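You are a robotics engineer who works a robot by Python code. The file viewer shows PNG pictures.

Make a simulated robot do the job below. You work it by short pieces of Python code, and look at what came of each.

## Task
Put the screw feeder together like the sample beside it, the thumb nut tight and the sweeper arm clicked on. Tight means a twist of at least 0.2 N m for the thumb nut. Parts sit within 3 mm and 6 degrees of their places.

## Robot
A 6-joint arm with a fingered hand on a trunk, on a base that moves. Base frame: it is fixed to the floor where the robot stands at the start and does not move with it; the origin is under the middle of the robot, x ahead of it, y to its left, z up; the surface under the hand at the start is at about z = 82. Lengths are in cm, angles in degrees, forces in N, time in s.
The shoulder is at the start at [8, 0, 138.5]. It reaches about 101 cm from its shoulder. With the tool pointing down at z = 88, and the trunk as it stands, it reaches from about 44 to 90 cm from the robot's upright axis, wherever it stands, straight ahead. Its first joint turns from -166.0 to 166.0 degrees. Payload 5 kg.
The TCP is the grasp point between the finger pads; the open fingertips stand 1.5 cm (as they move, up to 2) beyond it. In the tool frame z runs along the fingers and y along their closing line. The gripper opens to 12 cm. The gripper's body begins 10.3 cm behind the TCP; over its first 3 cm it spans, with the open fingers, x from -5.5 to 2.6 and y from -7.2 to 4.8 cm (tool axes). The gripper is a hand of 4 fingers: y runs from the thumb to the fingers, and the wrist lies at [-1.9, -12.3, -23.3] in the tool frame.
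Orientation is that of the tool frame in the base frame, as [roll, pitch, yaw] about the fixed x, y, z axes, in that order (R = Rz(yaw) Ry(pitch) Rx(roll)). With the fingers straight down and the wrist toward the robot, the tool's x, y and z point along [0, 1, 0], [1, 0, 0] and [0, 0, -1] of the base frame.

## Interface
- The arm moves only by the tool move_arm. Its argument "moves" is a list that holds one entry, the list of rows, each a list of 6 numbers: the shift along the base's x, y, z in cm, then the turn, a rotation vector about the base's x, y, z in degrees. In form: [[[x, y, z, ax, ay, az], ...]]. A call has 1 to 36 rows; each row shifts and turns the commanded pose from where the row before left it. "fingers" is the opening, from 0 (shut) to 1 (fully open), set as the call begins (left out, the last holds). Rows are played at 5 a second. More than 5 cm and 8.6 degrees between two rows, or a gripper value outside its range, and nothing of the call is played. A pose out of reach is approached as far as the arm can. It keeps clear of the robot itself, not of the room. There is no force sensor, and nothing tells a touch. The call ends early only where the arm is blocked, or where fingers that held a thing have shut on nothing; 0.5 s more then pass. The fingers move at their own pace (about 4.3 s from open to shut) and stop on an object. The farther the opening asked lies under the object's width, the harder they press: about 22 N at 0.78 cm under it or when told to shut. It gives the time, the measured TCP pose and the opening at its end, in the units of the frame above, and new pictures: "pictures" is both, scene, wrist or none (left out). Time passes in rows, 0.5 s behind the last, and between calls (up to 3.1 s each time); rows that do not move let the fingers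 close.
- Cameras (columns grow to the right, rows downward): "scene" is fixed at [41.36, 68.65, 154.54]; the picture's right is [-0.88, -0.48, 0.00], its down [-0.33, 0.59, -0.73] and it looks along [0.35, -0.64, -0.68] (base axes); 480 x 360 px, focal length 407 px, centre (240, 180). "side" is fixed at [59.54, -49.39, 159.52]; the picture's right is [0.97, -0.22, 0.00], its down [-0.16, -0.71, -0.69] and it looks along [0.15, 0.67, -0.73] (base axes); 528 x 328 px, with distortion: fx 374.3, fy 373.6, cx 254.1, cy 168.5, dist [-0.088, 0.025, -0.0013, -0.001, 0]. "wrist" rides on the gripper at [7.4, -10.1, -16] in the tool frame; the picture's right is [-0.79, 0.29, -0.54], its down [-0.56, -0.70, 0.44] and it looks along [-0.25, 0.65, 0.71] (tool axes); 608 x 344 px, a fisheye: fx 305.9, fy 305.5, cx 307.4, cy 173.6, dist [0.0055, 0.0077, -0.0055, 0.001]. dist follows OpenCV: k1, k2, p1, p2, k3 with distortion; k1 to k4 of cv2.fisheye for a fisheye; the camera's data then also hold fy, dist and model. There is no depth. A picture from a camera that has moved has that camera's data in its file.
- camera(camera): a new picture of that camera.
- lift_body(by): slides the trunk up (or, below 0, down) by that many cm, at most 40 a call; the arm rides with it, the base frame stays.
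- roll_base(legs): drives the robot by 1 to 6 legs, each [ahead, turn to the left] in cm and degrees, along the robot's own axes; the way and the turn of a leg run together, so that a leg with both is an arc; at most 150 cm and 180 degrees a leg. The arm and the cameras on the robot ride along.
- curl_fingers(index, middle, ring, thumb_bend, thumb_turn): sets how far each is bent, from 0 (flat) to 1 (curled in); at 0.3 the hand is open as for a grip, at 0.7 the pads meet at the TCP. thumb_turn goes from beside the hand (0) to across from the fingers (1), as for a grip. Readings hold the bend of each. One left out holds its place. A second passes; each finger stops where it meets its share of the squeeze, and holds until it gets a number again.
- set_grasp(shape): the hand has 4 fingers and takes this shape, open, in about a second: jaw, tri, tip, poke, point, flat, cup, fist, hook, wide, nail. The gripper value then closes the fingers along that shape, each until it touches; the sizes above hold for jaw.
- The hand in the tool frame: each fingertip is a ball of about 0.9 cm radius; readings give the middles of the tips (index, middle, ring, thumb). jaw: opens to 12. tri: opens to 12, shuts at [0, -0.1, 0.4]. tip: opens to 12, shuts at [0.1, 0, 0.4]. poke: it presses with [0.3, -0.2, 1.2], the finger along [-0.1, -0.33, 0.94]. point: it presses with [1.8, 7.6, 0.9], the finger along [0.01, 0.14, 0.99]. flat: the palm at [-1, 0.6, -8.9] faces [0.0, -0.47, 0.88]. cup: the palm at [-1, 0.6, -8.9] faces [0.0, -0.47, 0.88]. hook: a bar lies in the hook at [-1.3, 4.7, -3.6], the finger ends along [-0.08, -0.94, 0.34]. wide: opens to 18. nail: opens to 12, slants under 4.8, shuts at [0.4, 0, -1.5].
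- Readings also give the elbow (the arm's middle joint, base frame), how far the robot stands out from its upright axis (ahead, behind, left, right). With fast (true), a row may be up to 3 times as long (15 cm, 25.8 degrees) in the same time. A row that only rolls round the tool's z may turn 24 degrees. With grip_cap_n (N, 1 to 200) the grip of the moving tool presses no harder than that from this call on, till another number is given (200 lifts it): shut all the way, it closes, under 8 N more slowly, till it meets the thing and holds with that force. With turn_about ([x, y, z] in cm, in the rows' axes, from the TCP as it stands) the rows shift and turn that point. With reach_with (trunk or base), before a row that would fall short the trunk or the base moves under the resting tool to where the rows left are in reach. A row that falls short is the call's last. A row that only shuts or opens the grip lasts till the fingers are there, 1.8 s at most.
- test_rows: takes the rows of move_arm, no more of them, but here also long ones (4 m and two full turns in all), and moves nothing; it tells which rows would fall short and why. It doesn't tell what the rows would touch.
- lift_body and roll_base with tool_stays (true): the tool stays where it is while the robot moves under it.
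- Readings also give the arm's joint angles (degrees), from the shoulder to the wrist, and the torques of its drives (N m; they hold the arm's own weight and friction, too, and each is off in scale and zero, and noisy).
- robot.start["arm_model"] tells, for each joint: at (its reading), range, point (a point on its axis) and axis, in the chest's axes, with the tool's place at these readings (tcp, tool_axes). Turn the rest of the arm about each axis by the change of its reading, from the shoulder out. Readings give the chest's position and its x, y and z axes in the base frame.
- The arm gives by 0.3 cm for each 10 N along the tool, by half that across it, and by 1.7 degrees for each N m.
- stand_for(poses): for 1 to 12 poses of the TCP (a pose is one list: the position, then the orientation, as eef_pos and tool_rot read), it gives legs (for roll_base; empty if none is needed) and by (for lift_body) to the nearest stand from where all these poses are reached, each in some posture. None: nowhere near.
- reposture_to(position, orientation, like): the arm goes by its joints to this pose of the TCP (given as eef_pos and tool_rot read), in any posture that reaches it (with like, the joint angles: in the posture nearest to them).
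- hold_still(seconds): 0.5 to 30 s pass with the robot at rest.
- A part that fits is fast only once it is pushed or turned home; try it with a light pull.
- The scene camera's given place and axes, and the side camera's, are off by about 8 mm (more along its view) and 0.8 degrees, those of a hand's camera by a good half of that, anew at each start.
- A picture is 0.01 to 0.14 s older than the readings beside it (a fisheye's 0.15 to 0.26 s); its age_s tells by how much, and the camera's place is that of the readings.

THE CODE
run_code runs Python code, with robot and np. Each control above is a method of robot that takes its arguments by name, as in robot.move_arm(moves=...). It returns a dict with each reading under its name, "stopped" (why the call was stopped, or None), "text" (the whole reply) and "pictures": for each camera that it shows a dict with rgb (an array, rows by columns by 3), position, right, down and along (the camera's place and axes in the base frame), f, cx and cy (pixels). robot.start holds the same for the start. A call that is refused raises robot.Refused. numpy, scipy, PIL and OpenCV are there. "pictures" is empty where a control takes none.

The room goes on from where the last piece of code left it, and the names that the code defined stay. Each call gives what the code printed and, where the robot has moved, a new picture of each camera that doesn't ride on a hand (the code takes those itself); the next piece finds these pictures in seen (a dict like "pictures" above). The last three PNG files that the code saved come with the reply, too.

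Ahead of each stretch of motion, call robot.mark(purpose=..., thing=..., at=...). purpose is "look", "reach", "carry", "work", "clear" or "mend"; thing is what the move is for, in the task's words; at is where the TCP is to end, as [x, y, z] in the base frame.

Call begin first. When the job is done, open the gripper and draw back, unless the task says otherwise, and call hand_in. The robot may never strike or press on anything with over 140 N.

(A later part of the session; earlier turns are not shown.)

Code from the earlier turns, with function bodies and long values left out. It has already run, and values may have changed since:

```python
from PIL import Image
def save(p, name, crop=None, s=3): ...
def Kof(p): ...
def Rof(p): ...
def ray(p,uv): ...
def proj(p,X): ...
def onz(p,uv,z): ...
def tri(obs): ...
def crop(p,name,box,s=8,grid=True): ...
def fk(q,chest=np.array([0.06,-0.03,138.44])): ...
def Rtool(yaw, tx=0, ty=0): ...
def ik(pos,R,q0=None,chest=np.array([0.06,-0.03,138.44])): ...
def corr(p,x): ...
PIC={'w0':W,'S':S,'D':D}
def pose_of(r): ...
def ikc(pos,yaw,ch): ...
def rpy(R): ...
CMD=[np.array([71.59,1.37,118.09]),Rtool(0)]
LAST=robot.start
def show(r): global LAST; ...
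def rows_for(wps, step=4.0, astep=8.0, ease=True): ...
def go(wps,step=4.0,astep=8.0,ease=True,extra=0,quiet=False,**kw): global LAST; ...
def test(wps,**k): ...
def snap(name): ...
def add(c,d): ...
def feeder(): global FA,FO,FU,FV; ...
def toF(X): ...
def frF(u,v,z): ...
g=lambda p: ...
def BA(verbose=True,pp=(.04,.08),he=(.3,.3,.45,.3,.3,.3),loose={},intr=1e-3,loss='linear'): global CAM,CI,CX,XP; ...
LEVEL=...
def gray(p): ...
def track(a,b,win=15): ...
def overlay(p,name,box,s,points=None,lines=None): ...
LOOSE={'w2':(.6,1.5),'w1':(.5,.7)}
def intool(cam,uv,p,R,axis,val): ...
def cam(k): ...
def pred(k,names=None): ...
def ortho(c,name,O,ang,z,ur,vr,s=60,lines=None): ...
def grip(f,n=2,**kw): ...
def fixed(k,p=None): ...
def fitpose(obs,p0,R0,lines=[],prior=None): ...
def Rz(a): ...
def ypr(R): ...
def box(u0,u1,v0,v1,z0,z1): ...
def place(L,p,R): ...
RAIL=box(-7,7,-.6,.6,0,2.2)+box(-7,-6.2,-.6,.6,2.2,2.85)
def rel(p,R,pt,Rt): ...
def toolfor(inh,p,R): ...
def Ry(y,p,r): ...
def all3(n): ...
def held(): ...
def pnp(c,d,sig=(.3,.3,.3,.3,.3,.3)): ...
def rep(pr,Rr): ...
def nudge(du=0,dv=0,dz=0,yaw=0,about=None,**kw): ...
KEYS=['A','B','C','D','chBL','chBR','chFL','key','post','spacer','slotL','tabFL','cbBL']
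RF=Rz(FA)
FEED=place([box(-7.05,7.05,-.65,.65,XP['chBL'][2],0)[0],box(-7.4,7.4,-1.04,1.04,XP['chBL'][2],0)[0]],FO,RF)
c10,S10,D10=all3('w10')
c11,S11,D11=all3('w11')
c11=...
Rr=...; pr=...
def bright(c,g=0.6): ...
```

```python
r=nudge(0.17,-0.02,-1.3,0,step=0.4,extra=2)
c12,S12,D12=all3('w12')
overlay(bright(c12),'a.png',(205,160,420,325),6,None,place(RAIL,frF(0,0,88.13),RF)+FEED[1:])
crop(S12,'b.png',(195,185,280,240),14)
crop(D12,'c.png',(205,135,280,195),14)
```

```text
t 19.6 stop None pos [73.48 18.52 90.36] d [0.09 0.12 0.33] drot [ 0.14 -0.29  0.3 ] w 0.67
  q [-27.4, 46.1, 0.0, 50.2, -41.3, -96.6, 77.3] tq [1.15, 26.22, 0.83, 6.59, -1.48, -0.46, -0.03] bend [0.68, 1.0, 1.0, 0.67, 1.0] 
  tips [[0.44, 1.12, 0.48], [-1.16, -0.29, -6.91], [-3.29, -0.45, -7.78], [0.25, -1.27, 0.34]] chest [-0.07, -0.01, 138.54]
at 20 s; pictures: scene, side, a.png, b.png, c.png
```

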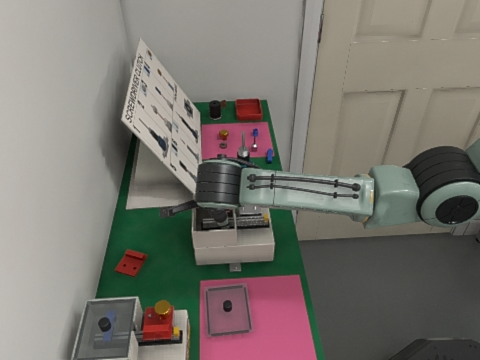

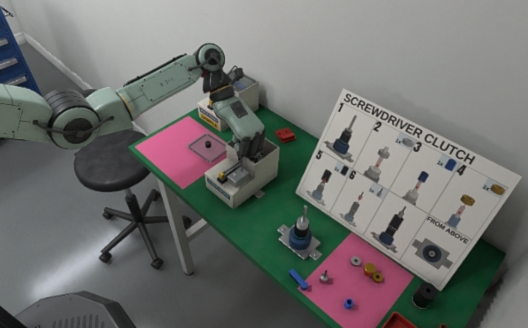

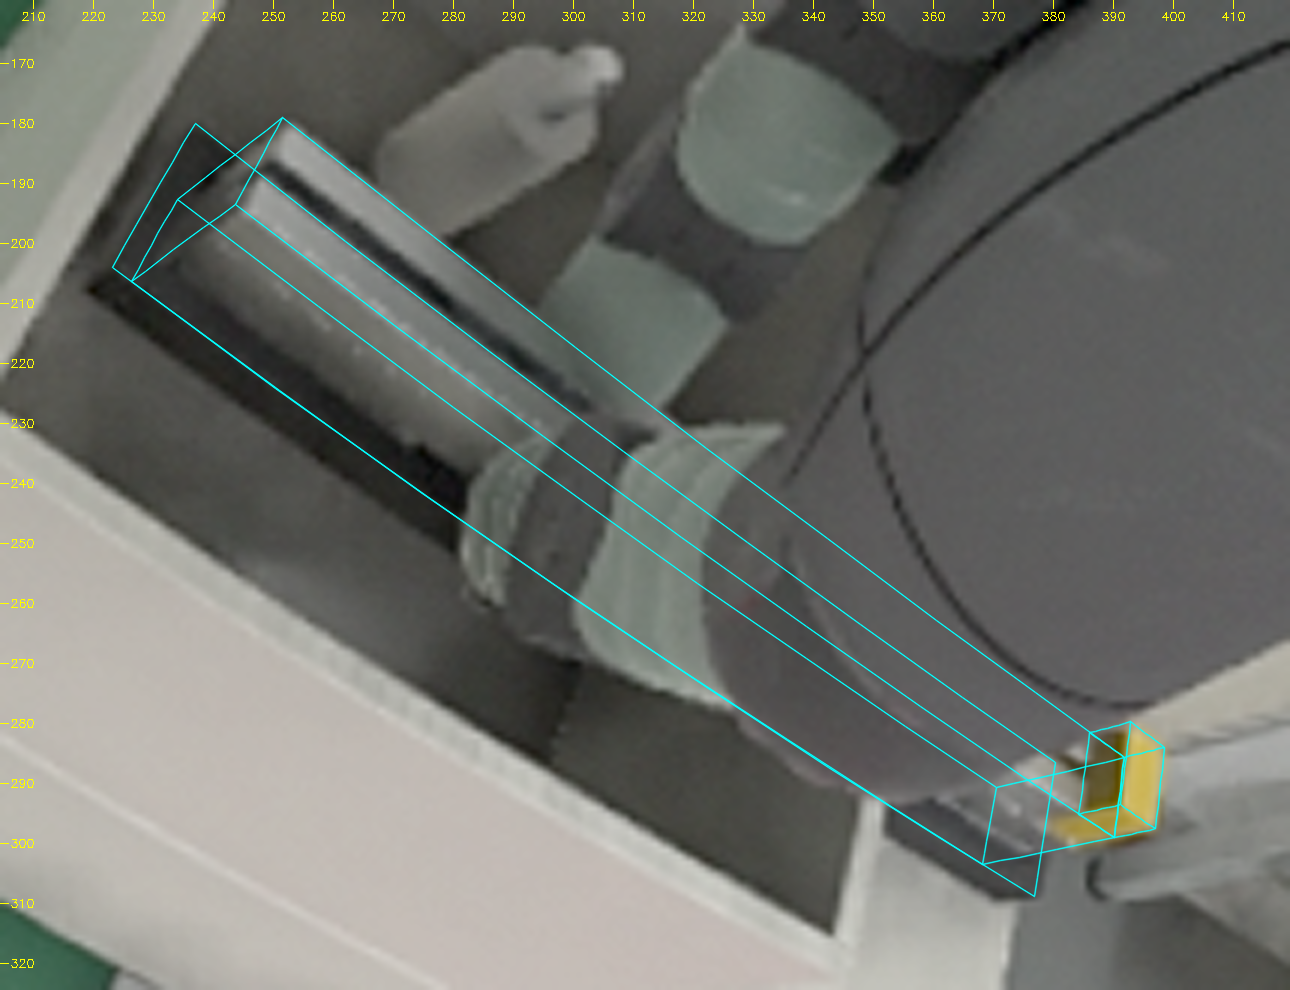

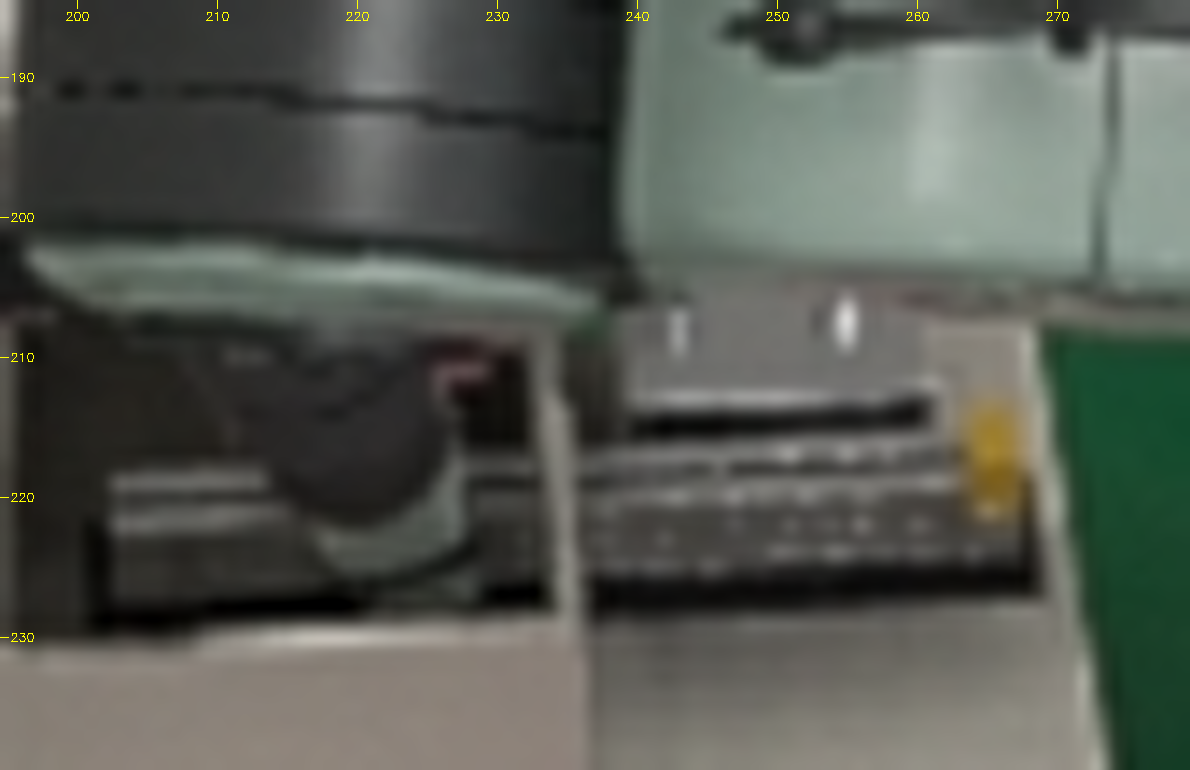

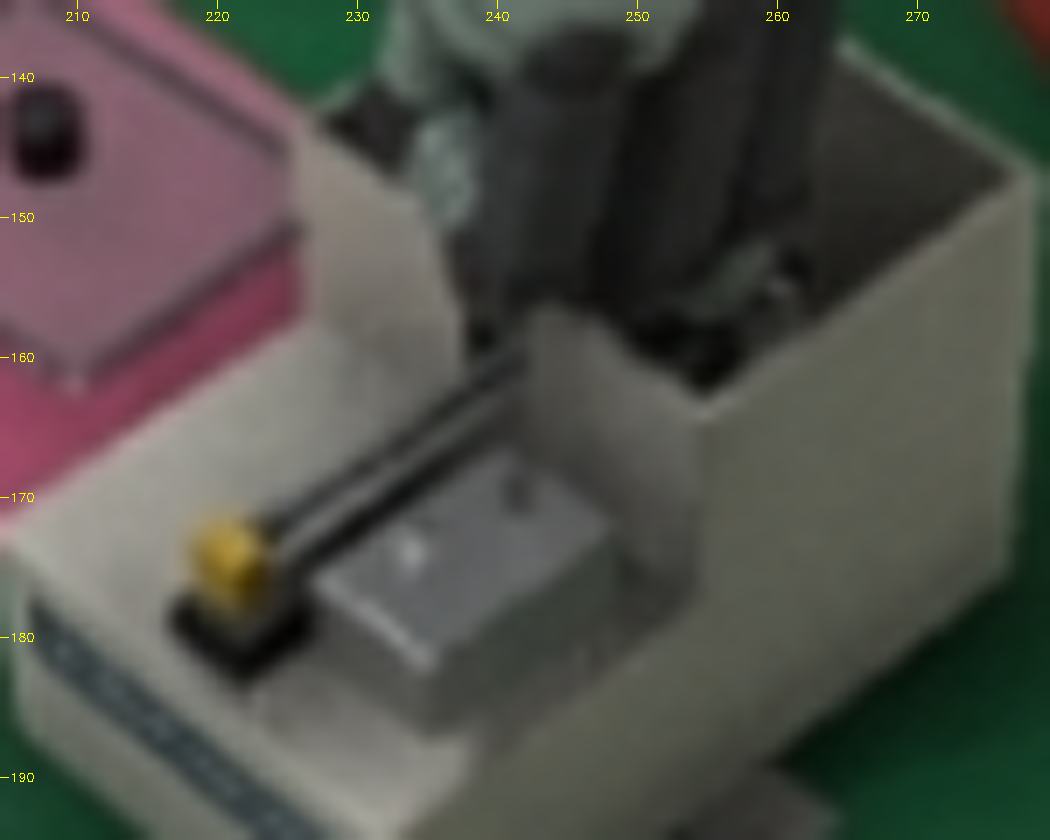

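```python
robot.mark(purpose='clear',thing='rail',at=(CMD[0]+[0,0,9]).tolist())
r=grip(0.17,1)
r=go([(CMD[0]+[0,0,4.5],CMD[1]),(CMD[0]+[-1,1.5,9],Rtool(-58,0,-4))],step=2,extra=2)
c13,S13,D13=all3('w13')
overlay(c13,'a.png',(120,110,400,344),5,None,place(RAIL,frF(0,0,88.13),RF)[1:2])
n=np.array([np.cos(np.radians(31)),np.sin(np.radians(31)),0])
for c,uv in [('w1',(10,72.5)),('w1',(120,73)),('w1',(236,82)),('w0',(40,87)),('w0',(190,107)),('S',(95,297)),('S',(120,190))]:
    X=onz(CAM[c],uv,82.3);print(X,X@n)
print('sample',onz(CAM['S'],(86,300),93.4),onz(CAM['S'],(137.5,296),93.4),onz(CAM['S'],(186,309),88.1),onz(CAM['S'],(103.5,322),95.2))
h=XP['h1']-XP['h2'];PA=np.degrees(np.arctan2(h[1],h[0]));print(PA,np.linalg.norm(h),XP['h1'],XP['h2'])
hm=(XP['h1']+XP['h2'])/2
Image.fromarray(np.vstack([np.hstack([ortho(cam(k),None,hm,PA,z,(-3.5,3.5),(-5.5,3),55) for k in ['w0','w1','S','D']]) for z in (82.75,84)])).save('b.png')
```

```text
t 21.1 stop None pos [73.4  18.45 90.06] d [0.01 0.05 0.03] drot [ 0.12 -0.06  0.29] w 2.16
  q [-27.3, 45.8, 0.0, 50.2, -41.3, -96.5, 77.3] tq [-0.33, 29.55, 0.59, 8.06, -1.62, -0.02, 0.03] bend [0.62, 0.95, 0.95, 0.62, 1.0] 
  tips [[0.1, 2.0, 0.59], [-1.14, -0.56, -5.82], [-3.36, -0.82, -6.56], [-0.04, -2.07, 0.29]] chest [-0.11, 0.05, 138.56]
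t 22.9 stop None pos [72.2  19.93 99.06] d [-0.19  0.03  0.03] drot [-0.34 -0.21  0.33] w 2.16
  q [-27.8, 45.9, 0.0, 66.5, -39.8, -108.1, 69.9] tq [-0.64, 29.39, 0.07, 7.79, -1.41, 0.18, 0.04] bend [0.62, 0.93, 0.95, 0.62, 1.0] 
  tips [[0.1, 2.0, 0.59], [-1.11, -0.37, -5.64], [-3.36, -0.82, -6.56], [-0.04, -2.07, 0.29]] chest [-0.11, 0.04, 138.56]
[86.07 48.96 82.3 ] 98.98793692112902
[96.33 33.15 82.3 ] 99.6431558850666
[107.81  15.46  82.3 ] 100.37380363730061
[86.45 48.24 82.3 ] 98.94765278227972
[104.55  20.55  82.3 ] 100.199428209828
[89.93 43.07 82.3 ] 99.26723878940875
[106.81  16.13  82.3 ] 99.86195187496493
sample [83.53 48.19 93.4 ] [76.28 43.36 93.4 ] [69.73 39.07 88.1 ] [77.   50.39 95.2 ]
10.964574503543819 2.4964003108160306 [89.66 34.34 82.86] [87.21 33.87 82.86]
at 23 s; pictures: scene, side, a.png, b.png
```

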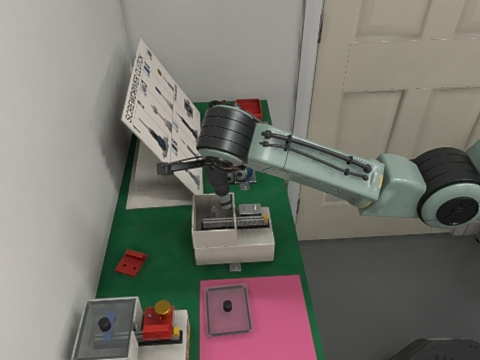

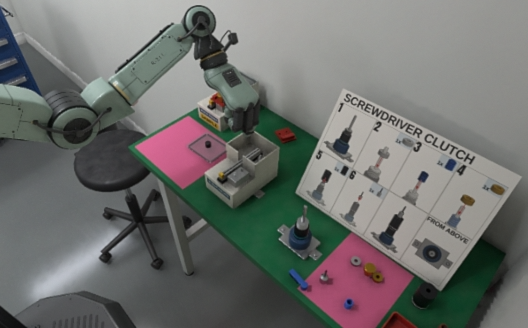

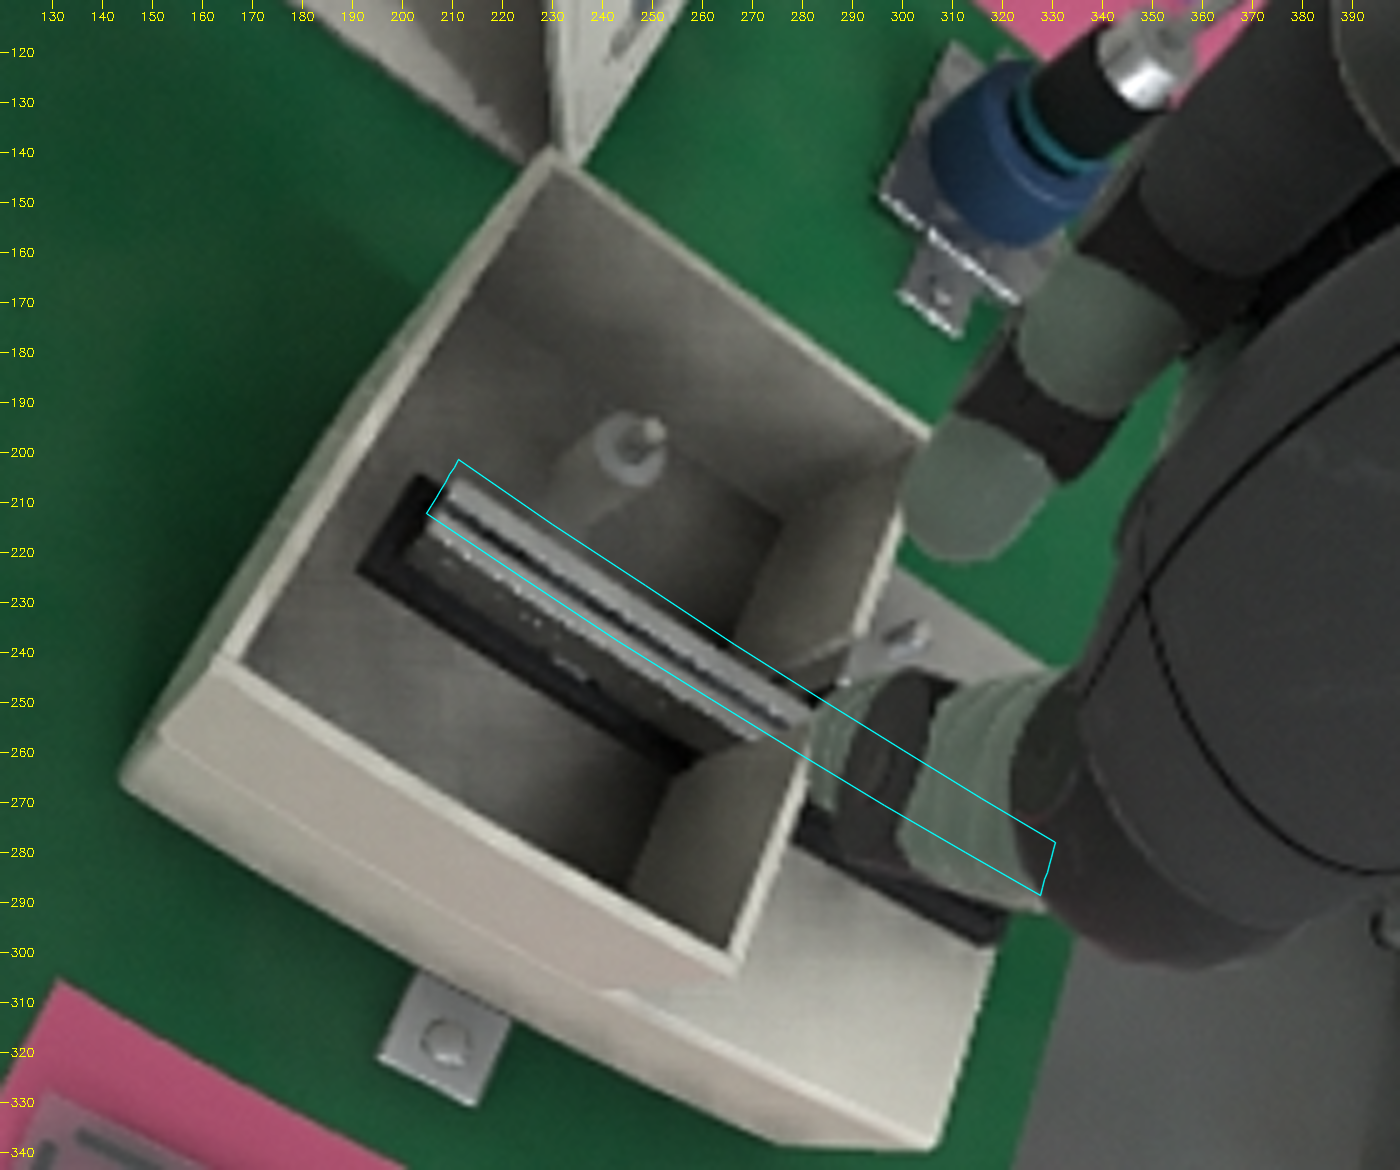

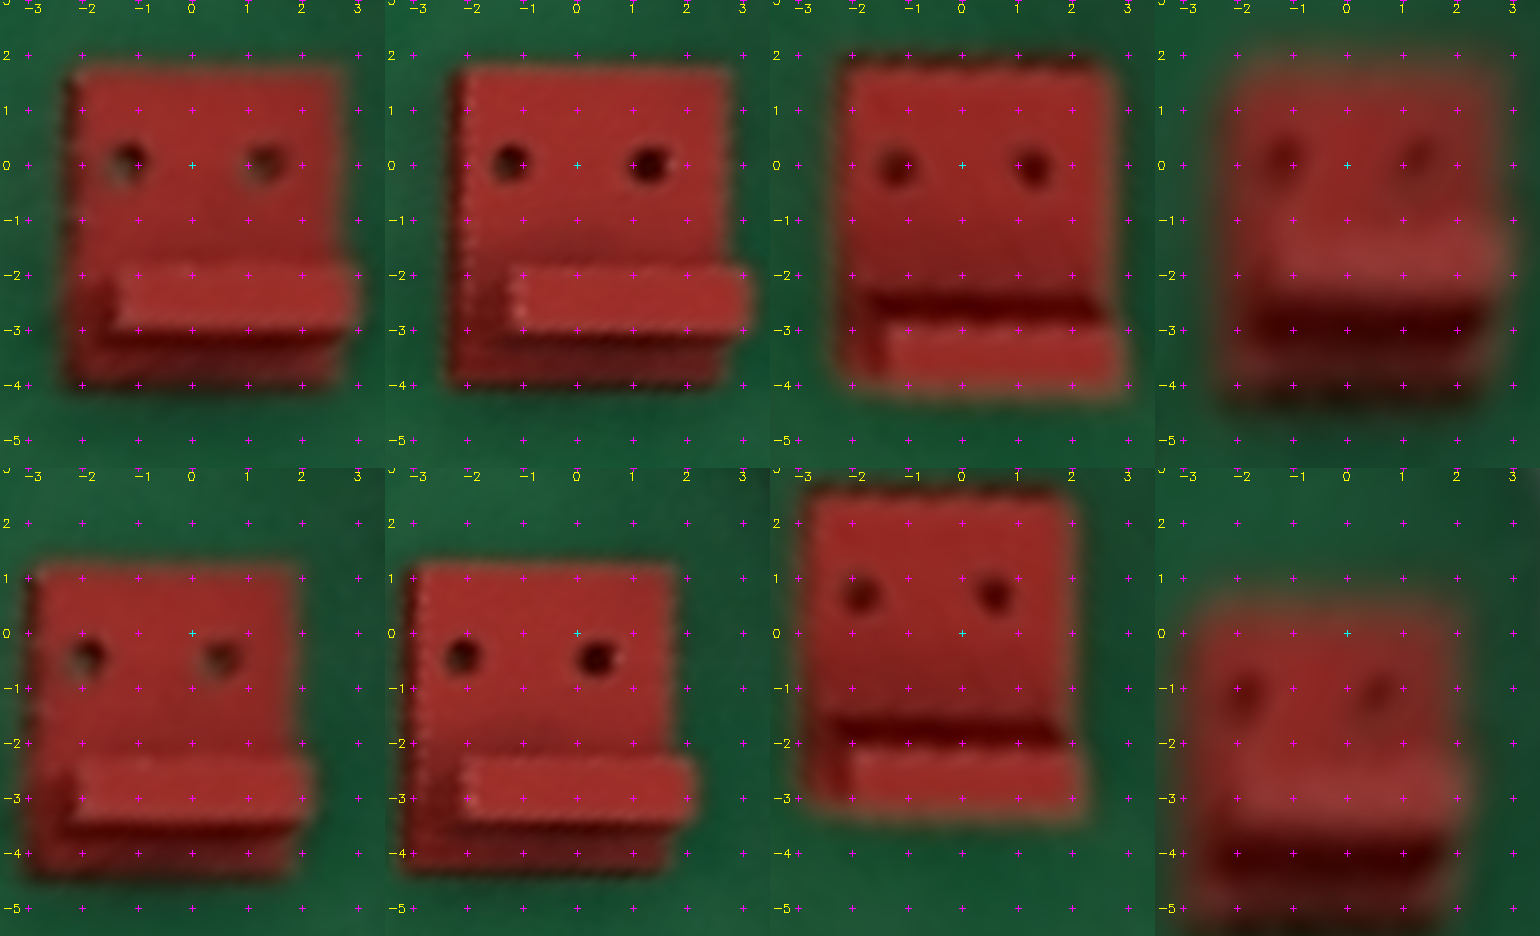

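```python
c13=pnp(cam('w13'),{'B':(230.5,138),'A':(161.5,242.5),'D':(267.5,304.5),'chBR':(203,204),'tabFL':(310.7,177.3),'cbBL':(295,148.7),'spacer':(245.5,199.3)})
print(proj(c13,frF(7,0,90.33)))
PA=10.0
def ikc2(pos,yaw,ty,ch):
    q=None
    for t in np.linspace(0,1,int(abs(yaw)/25)+2): q,e=ik(np.array(pos,float),Rtool(yaw*t,0,ty*t),q,ch)
    return q,round(float(e),2)
for bx in (14,16,18):
    print(bx,'pick',ikc2((89.2,31.4,84),100,-16,np.array([bx,0,138.5])),ikc2((87,31,97),100,-16,np.array([bx,0,138.5])))
    for bz in (6,10,14):
        ch=np.array([bx,0,138.5+bz])
        rng=[y for y in range(-100,170,10) if ikc2((69.4,12.6,94),y,0,ch)[1]<0.05]
        print('  ',bz,'place',ikc2((68.8,15.4,96),-57.5,-16,ch),'nut',ikc2((94.4,-16.2,84.5),-10,0,ch),rng[0],rng[-1])
```

```text
pnp [ 0.01 -0.15  0.16  0.23  0.14 -0.01] shift [ 0.14 -0.16 -0.04] rms 0.31981826047981066
[206.55 209.76]
14 pick (array([ -15.93,   52.71,    0.  ,   26.79,   39.3 ,  -65.41, -101.84]), 0.0) (array([-16.12,  45.56,   0.  ,  63.02,  35.11, -88.65, -83.76]), 0.0)
   6 place (array([ -32.14,   21.51,    0.  ,   90.22,  -43.99, -115.  ,   64.25]), 3.13) nut (array([ 14.92,  39.15,   0.  ,  44.52,   4.06, -46.86,  -6.71]), 0.0) -60 100
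   10 place (array([ -32.49,   21.52,    0.  ,   85.73,  -42.11, -115.  ,   68.32]), 0.8) nut (array([ 14.92,  43.29,   0.  ,  29.53,   5.03, -36.04,  -8.01]), 0.0) -70 110
   14 place (array([ -32.64,   21.04,    0.  ,   80.52,  -40.34, -111.79,   72.67]), 0.0) nut (array([ 14.83,  48.53,   0.  ,  11.92,   6.97, -22.84, -10.23]), 1.29) -90 130
16 pick (array([-16.41,  45.69,   0.  ,  40.85,  37.44, -70.63, -96.73]), 0.0) (array([-16.62,  42.33,   0.  ,  69.25,  34.93, -90.84, -81.65]), 0.0)
   6 place (array([ -33.16,   18.43,    0.  ,   94.1 ,  -44.28, -115.  ,   64.37]), 3.98) nut (array([ 15.41,  34.71,   0.  ,  52.62,   4.22, -50.54,  -7.01]), 0.0) -60 100
   10 place (array([ -33.52,   18.6 ,    0.  ,   89.31,  -42.33, -115.  ,   68.53]), 1.68) nut (array([ 15.41,  36.98,   0.  ,  41.6 ,   4.88, -41.82,  -7.97]), 0.0) -70 110
   14 place (array([ -33.86,   18.57,    0.  ,   84.26,  -40.57, -113.53,   72.76]), 0.0) nut (array([ 15.41,  51.45,   0.  ,   4.21,  10.01, -19.06, -13.8 ]), 0.0) -80 120
18 pick (array([-16.92,  40.87,   0.  ,  50.04,  36.48, -73.82, -93.54]), 0.0) (array([-17.16,  39.37,   0.  ,  74.89,  34.78, -92.75, -79.72]), 0.0)
   6 place (array([ -34.24,   15.37,    0.  ,   97.86,  -44.47, -115.  ,   64.66]), 4.78) nut (array([ 15.93,  30.86,   0.  ,  59.34,   4.44, -53.44,  -7.4 ]), 0.0) -60 100
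   10 place (array([ -34.6 ,   15.66,    0.  ,   92.84,  -42.46, -115.  ,   68.89]), 2.51) nut (array([ 15.93,  32.33,   0.  ,  49.98,   5.  , -45.58,  -8.25]), 0.0) -70 110
   14 place (array([ -35.14,   16.13,    0.  ,   87.73,  -40.75, -115.  ,   73.04]), 0.1) nut (array([ 15.93,  35.87,   0.  ,  36.49,   6.13, -35.67,  -9.73]), 0.0) -80 120
at 23 s; pictures: none, as the robot has not moved
```

```python
robot.mark(purpose='reach',thing='red plate',at=[89.2,31.4,84.1])
r=go([((70,31,100),Rtool(50,0,-10))],extra=2)
snap('w14');save(PIC['w14'],'a.png',s=2.5)
```

```text
t 26.6 stop None pos [ 69.97  30.93 100.2 ] d [-0.03 -0.07  0.2 ] drot [ 0.24 -0.33  0.07] w 2.16
  q [-23.5, 35.3, 0.0, 88.5, 8.5, -86.2, -27.7] tq [-0.09, 26.61, 0.48, 8.6, 0.12, 1.12, -0.02] bend [0.62, 0.93, 0.95, 0.62, 1.0] 
  tips [[0.1, 2.0, 0.59], [-1.11, -0.37, -5.64], [-3.36, -0.82, -6.56], [-0.04, -2.07, 0.29]] chest [-0.11, 0.04, 138.57]
at 27 s; pictures: scene, side, a.png
```

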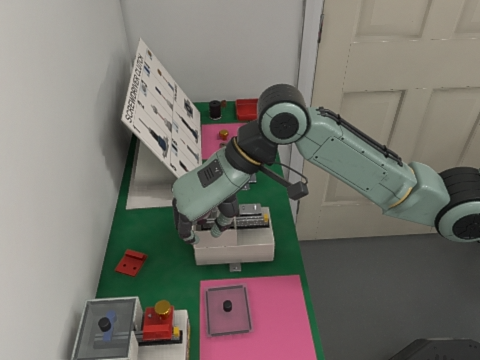

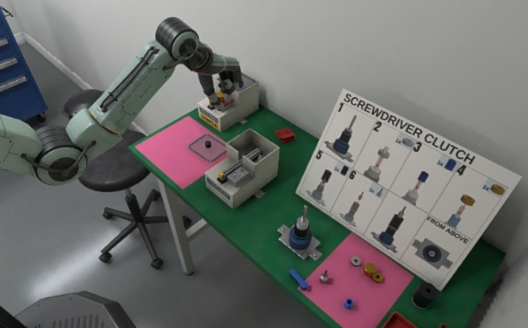

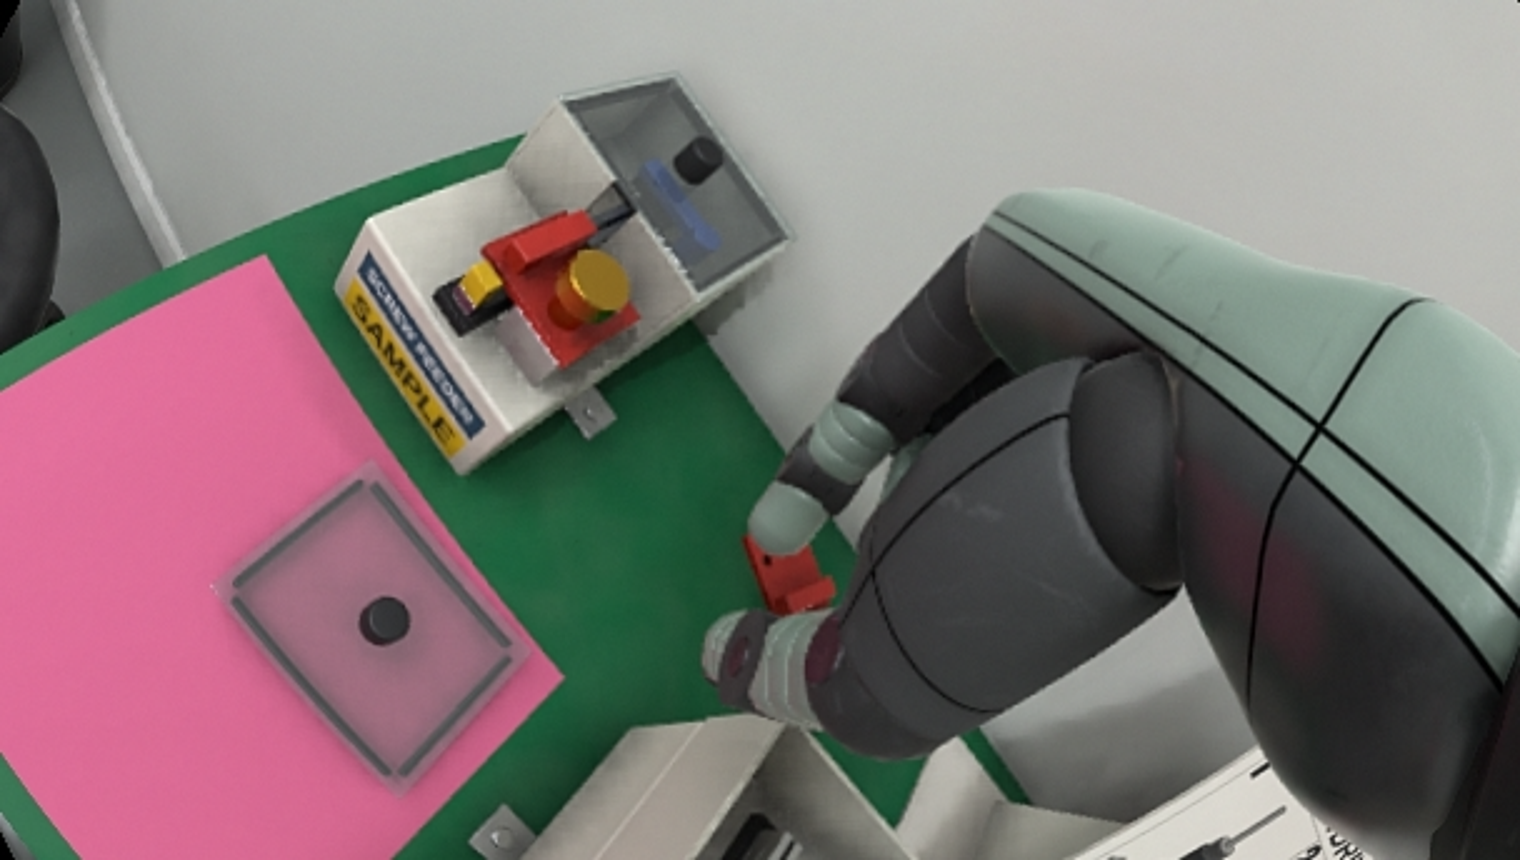

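```python
crop(PIC['w14'],'a.png',(125,20,325,195),7)
overlay(cam('w14'),'b.png',(75,175,335,344),5.5,pred('w14'))
```

```text
at 27 s; pictures: a.png, b.png
```

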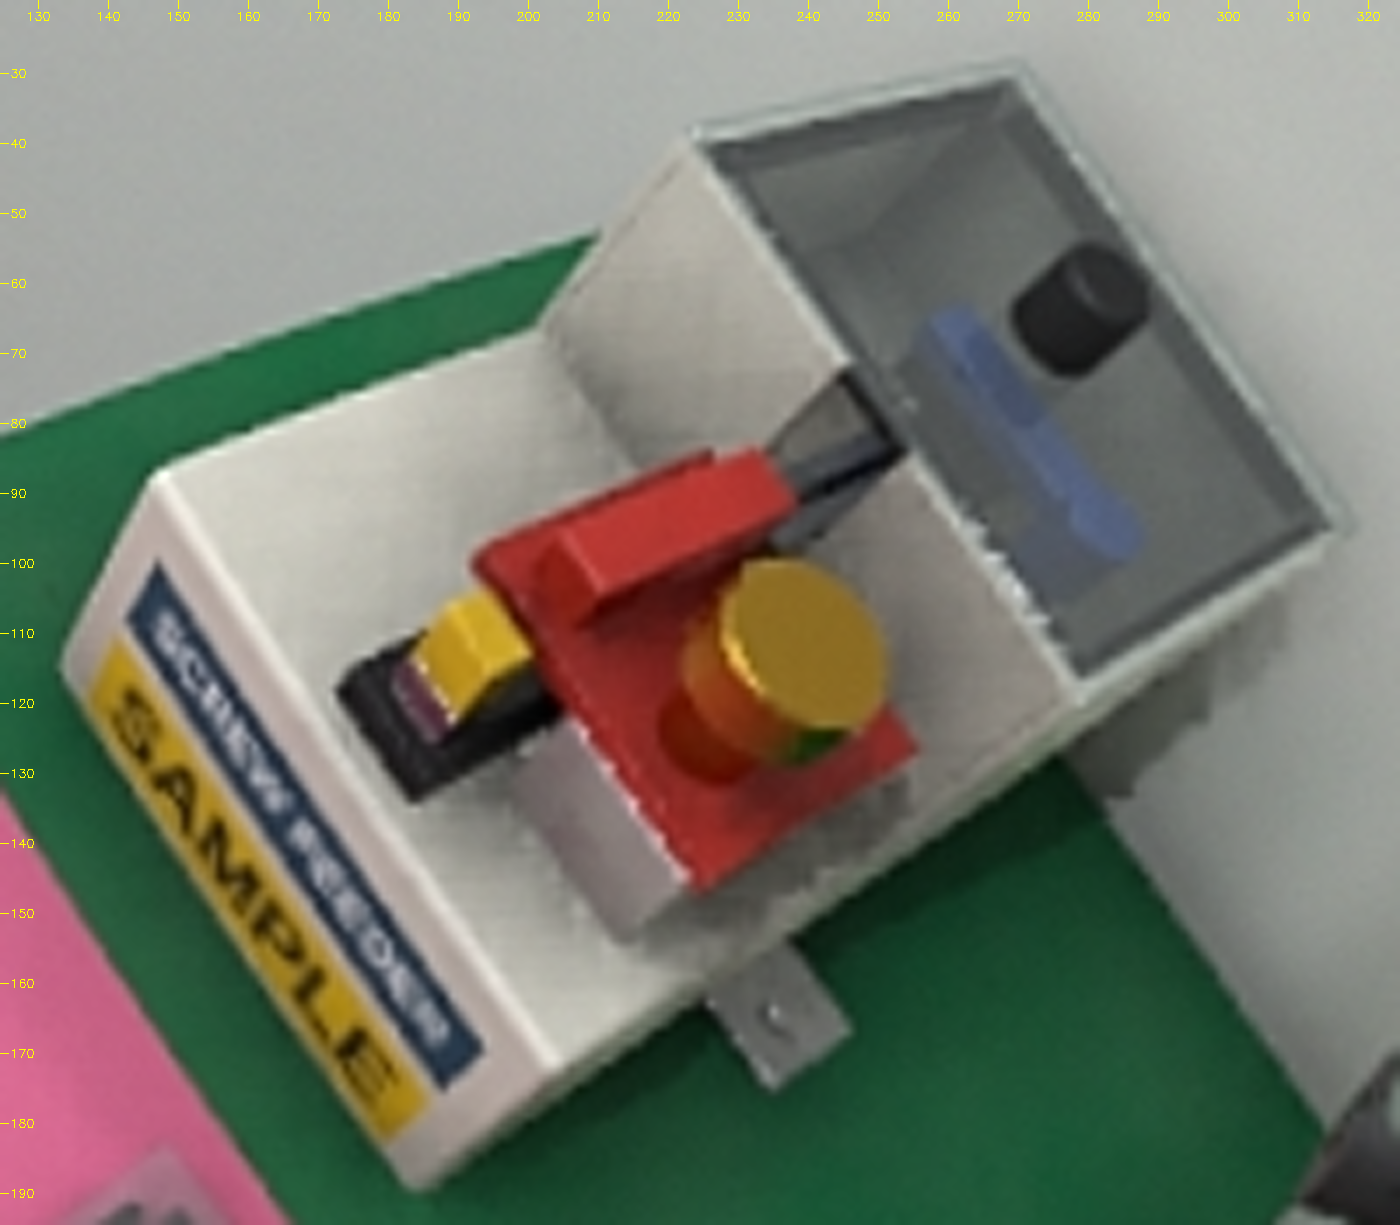

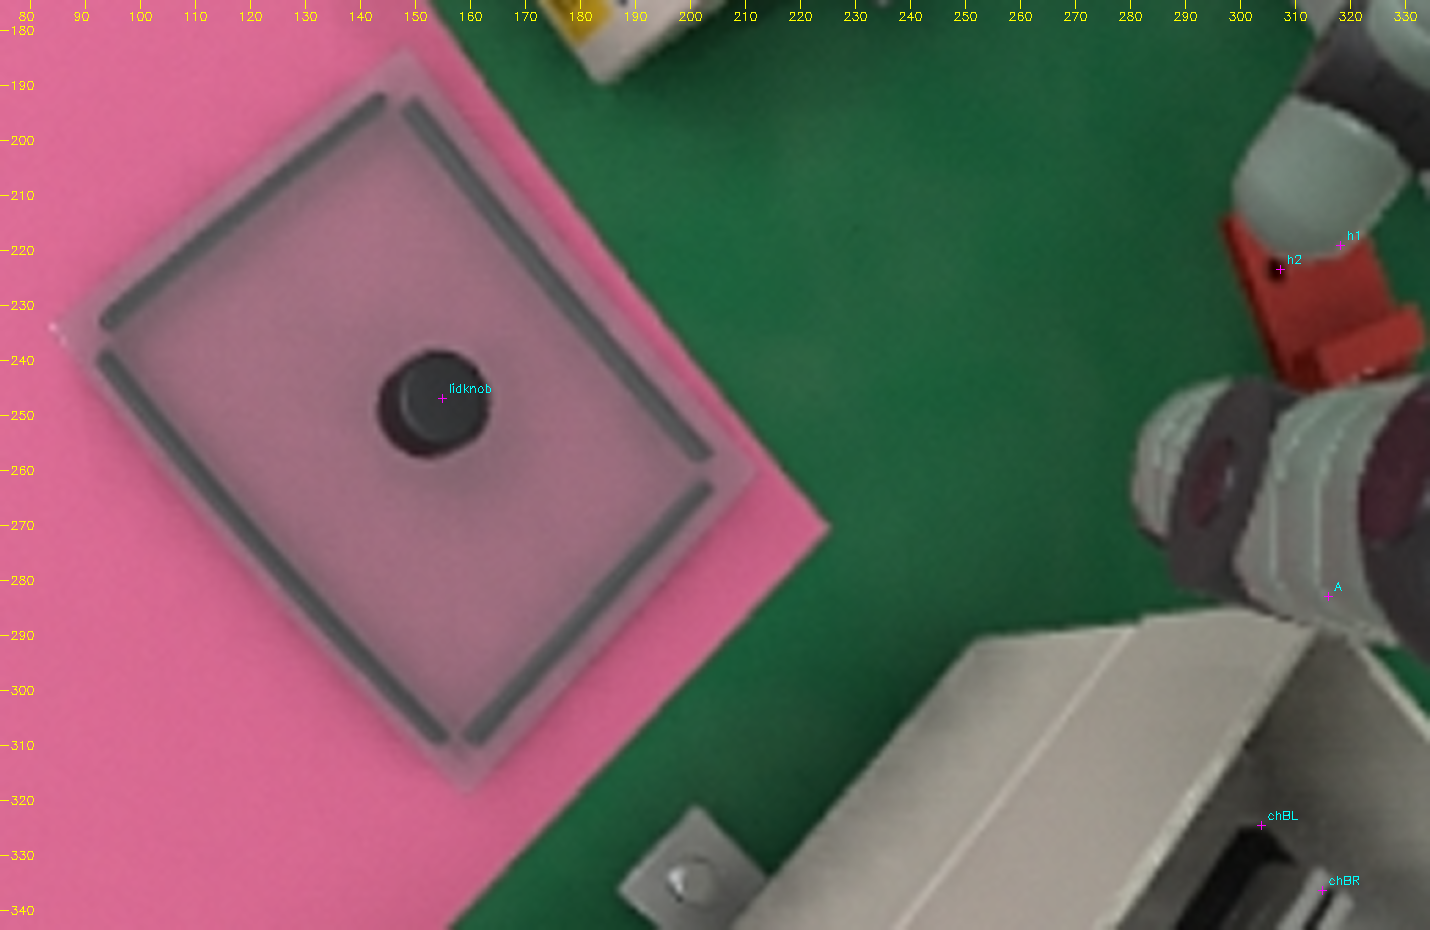

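```python
add('w14',{'lidknob':(155.4,246.7),'h2':(306.7,223.3),'chBL':(303,324.7),'sE':(146.5,87.5),'sF':(204,172.5),'sC':(278.3,119.5),'sB':(317.5,95),'sD':(222.5,38.5),'snut':(239.3,111.5),'sknob':(282.7,61),'shub':(283,94.5),'stip':(261.5,64),'srFL':(204.3,96.3),'srFR':(210,105.8),'srBR':(238.3,91.5),'srBL':(232.7,83.3),'mat5':(225.7,270.3),'spFR':(224.8,146.3),'spBR':(255.8,125.5)})
add('S',{'sF':(186.3,309),'sC':(137.5,296),'sB':(85.7,300),'sD':(127.5,358.5),'snut':(162,306.7),'sknob':(103.5,322.3),'shub':(110,314.5),'stip':(106,340),'srFL':(168,330.5),'srFR':(168.7,323.7),'srBR':(143.5,325.3),'srBL':(142.7,331.8),'mat5':(199.5,279.8),'spFR':(173.3,305.3),'spBR':(145.5,306.8)})
add('D',{'sE':(196.5,103),'sD':(215,78.5),'sknob':(236,75.3),'sC':(238.5,92.5)})
add('w13',{'B':(230.5,138),'A':(161.5,242.5),'D':(267.5,304.5),'chBR':(203,204),'tabFL':(310.7,177.3),'cbBL':(295,148.7),'spacer':(245.5,199.3)})
add('w11',{'chBR':(227.5,185),'spacer':(285,181.5),'post':(294,175.3),'chFL':(364.5,310.8),'D':(329.5,322.5),'chBL':(213,208.5)})
LEVEL[4].append('mat5')
BA(False,loose=LOOSE,pp=(.07,.13));feeder();RF=Rz(FA)
su=XP['sB']-XP['sF'];sa=np.degrees(np.arctan2(su[1],su[0]));so=(XP['sC']+XP['sD'])/2;so[2]=0;print(sa)
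for k in XP:
    if k[0]=='s' and k not in('stud','spacer','spindle','slotL','slotR'): print(k,Rz(sa).T@(XP[k]-so))
for k in 'A C post spacer pin stud blkFL mat2'.split(): print(k,toF(XP[k]))
print(XP['h1'],XP['h2'],XP['lidknob'],XP['nut'])
r=robot.roll_base(legs=[[17,0]]);show(r);print(r['text'])
```

```text
cost 238.25822047713967 361
[[-0.42 -0.28 -0.55  0.89 -0.15  0.24]
 [ 0.46 -0.24 -0.66 -0.23  0.02 -0.33]
 [ 0.04  0.43  0.74 -0.24 -0.11  0.1 ]] [-0.  0.  0.] 
sd [0.11 0.09 0.12 0.12 0.1  0.12 0.   0.   0.  ]
w0 [ 0.02 -0.03 -0.02 -0.01 -0.02 -0.03]
w1 [-0.11  0.03 -0.02  0.03 -0.05  0.17]
w2 [ 0.5   0.47 -0.34  1.22 -0.67 -1.22]
w3 [-0.05  0.07  0.06  0.01 -0.06  0.  ]
w4 [-0.03  0.    0.01 -0.01 -0.05  0.  ]
w5 [ 0.    0.04 -0.03 -0.11  0.03  0.  ]
w7 [-0.06 -0.01  0.01  0.01  0.02  0.04]
w8 [ 0.07  0.07  0.   -0.21 -0.02  0.06]
w9 [ 0.03  0.03 -0.04 -0.01 -0.    0.07]
w11 [ 0.03  0.02 -0.05 -0.01  0.   -0.11]
w13 [ 0.02 -0.11  0.08  0.2   0.1   0.03]
w14 [ 0.03 -0.01 -0.01  0.02 -0.02 -0.03]
ang 32.61622898140215 32.57744090492538
FO [71.67 17.33  0.  ]
32.893953042348464
sE [-8.06  5.26 88.06]
sF [-8.07 -5.4  88.13]
sC [-0.12 -5.44 93.13]
sB [ 8.71 -5.4  93.22]
sD [ 0.12  5.44 93.1 ]
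snut [-4.59 -2.81 93.61]
sknob [ 4.4  -0.06 94.76]
shub [ 4.5  -3.09 91.95]
stip [ 4.42  1.45 92.01]
srFL [-5.52  0.51 91.81]
srFR [-5.62 -0.63 91.85]
srBR [-1.47 -0.57 92.  ]
srBL [-1.42  0.52 91.96]
spFR [-6.12 -4.61 90.82]
spBR [-1.29 -4.53 91.07]
A [ 8.92  5.47 93.19]
C [-0.05 -5.45 93.19]
post [ 4.49 -2.99 91.59]
spacer [ 4.46 -2.99 90.54]
pin [-1.97 -2.8  91.24]
stud [-4.44 -2.77 91.63]
blkFL [-5.88 -1.4  90.45]
mat2 [-12.97   9.55  82.23]
[89.67 34.45 82.79] [87.21 33.98 82.79] [64.83 32.78 84.42] [ 94.45 -16.3   84.83]
t 28.2 stop None pos [ 86.75  30.98 100.28] d [16.75 -0.02  0.28] drot [ 0.25 -0.47  0.19] w 2.16
  q [-23.5, 35.3, 0.0, 88.6, 8.4, -86.2, -27.6] tq [-0.15, 25.73, 0.84, 8.52, 0.07, 1.18, 0.15] bend [0.62, 0.93, 0.95, 0.62, 1.0] 
  tips [[0.1, 2.0, 0.59], [-1.11, -0.37, -5.64], [-3.36, -0.82, -6.56], [-0.04, -2.07, 0.29]] chest [16.71, 0.06, 138.53]
time_s: 28.2
eef_pos: [86.75, 30.98, 100.28]
tool_rot: [179.5, 10.2, 140.1]
width: 2.16
shape: tip
bend: [0.62, 0.93, 0.95, 0.62, 1.0]
fingertips: [[0.1, 2.0, 0.59], [-1.11, -0.37, -5.64], [-3.36, -0.82, -6.56], [-0.04, -2.07, 0.29]]
joint angles: [-23.5, 35.3, 0.0, 88.6, 8.4, -86.2, -27.6]
joint torques: [-0.15, 25.73, 0.84, 8.52, 0.07, 1.18, 0.15]
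elbow: [49.47, 10.56, 107.63]
trunk travel left (down, up): [-66.5, 17.5]
robot x, y, heading: [16.92, 0.3, -0.2]
stands out: [75.6, 29.6, 37.2, 33.8]
chest position: [16.71, 0.06, 138.53]
chest axes: [[1.0, 0.0, 0.0019], [0.0, 1.0, 0.0], [-0.0019, 0.0, 1.0]]
at 28 s; pictures: scene, side
```

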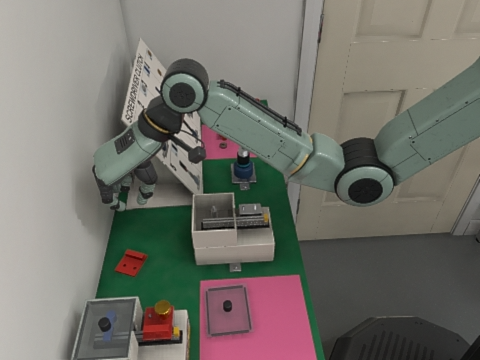

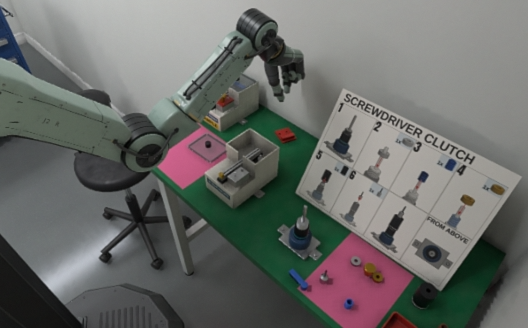

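```python
CMD[0]=CMD[0]+[16.8,0.03,0.05]
hm=(XP['h1']+XP['h2'])/2;PA=10.2
RP=Rz(PA);RC=hm+RP@[0.25,-2.76,0];RC[2]=83.55
RG=Rtool(PA+90,0,-16);G=RC-RG@[0.15,-0.03,0.45];print(G)
w=[((88,31.3,94),Rtool(92,0,-16)),(G+[0,0,3],RG)]
test(w)
r=go(w,fingers=0.2,extra=2)
c15,S15,D15=all3('w15')
PLATE=box(-2.15,2.7,-3.95,1.8,0,0.4)[1:2]+box(-1.85,2.35,-3.35,-2.2,.4,1.4)[1:]
def circ(u,v,z,r,n=16): return [(u+r*np.cos(t),v+r*np.sin(t),z) for t in np.linspace(0,2*np.pi,n+1)]
PLATE+=[circ(-1.25,0,.4,.32),circ(1.25,0,.4,.32)]
pp_=np.r_[hm[:2],82.3]
overlay(c15,'a.png',(220,140,360,290),8,None,place(PLATE,pp_,RP))
save(c15,'b.png',s=2)
```

```text
[89.19 31.57 84.02]
every row is in reach
fingertips at the last pose, as now bent (base frame): [[89.0, 33.5, 86.6], [88.9, 31.0, 92.8], [90.8, 30.9, 94.4], [89.8, 29.5, 86.8]]
t 30.5 stop None pos [89.4  31.48 87.07] d [ 0.21 -0.09  0.05] drot [ 0.32 -0.14  0.38] w 2.25
  q [-16.6, 43.2, 0.0, 50.7, 36.5, -76.7, -92.5] tq [0.09, 27.9, 0.88, 8.68, 0.96, 0.17, 0.15] bend [0.61, 0.93, 0.95, 0.62, 1.0] 
  tips [[0.1, 2.0, 0.59], [-1.11, -0.37, -5.64], [-3.36, -0.82, -6.56], [0.05, -2.19, 0.34]] chest [17.1, -0.01, 138.5]
at 31 s; pictures: scene, side, a.png, b.png
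```

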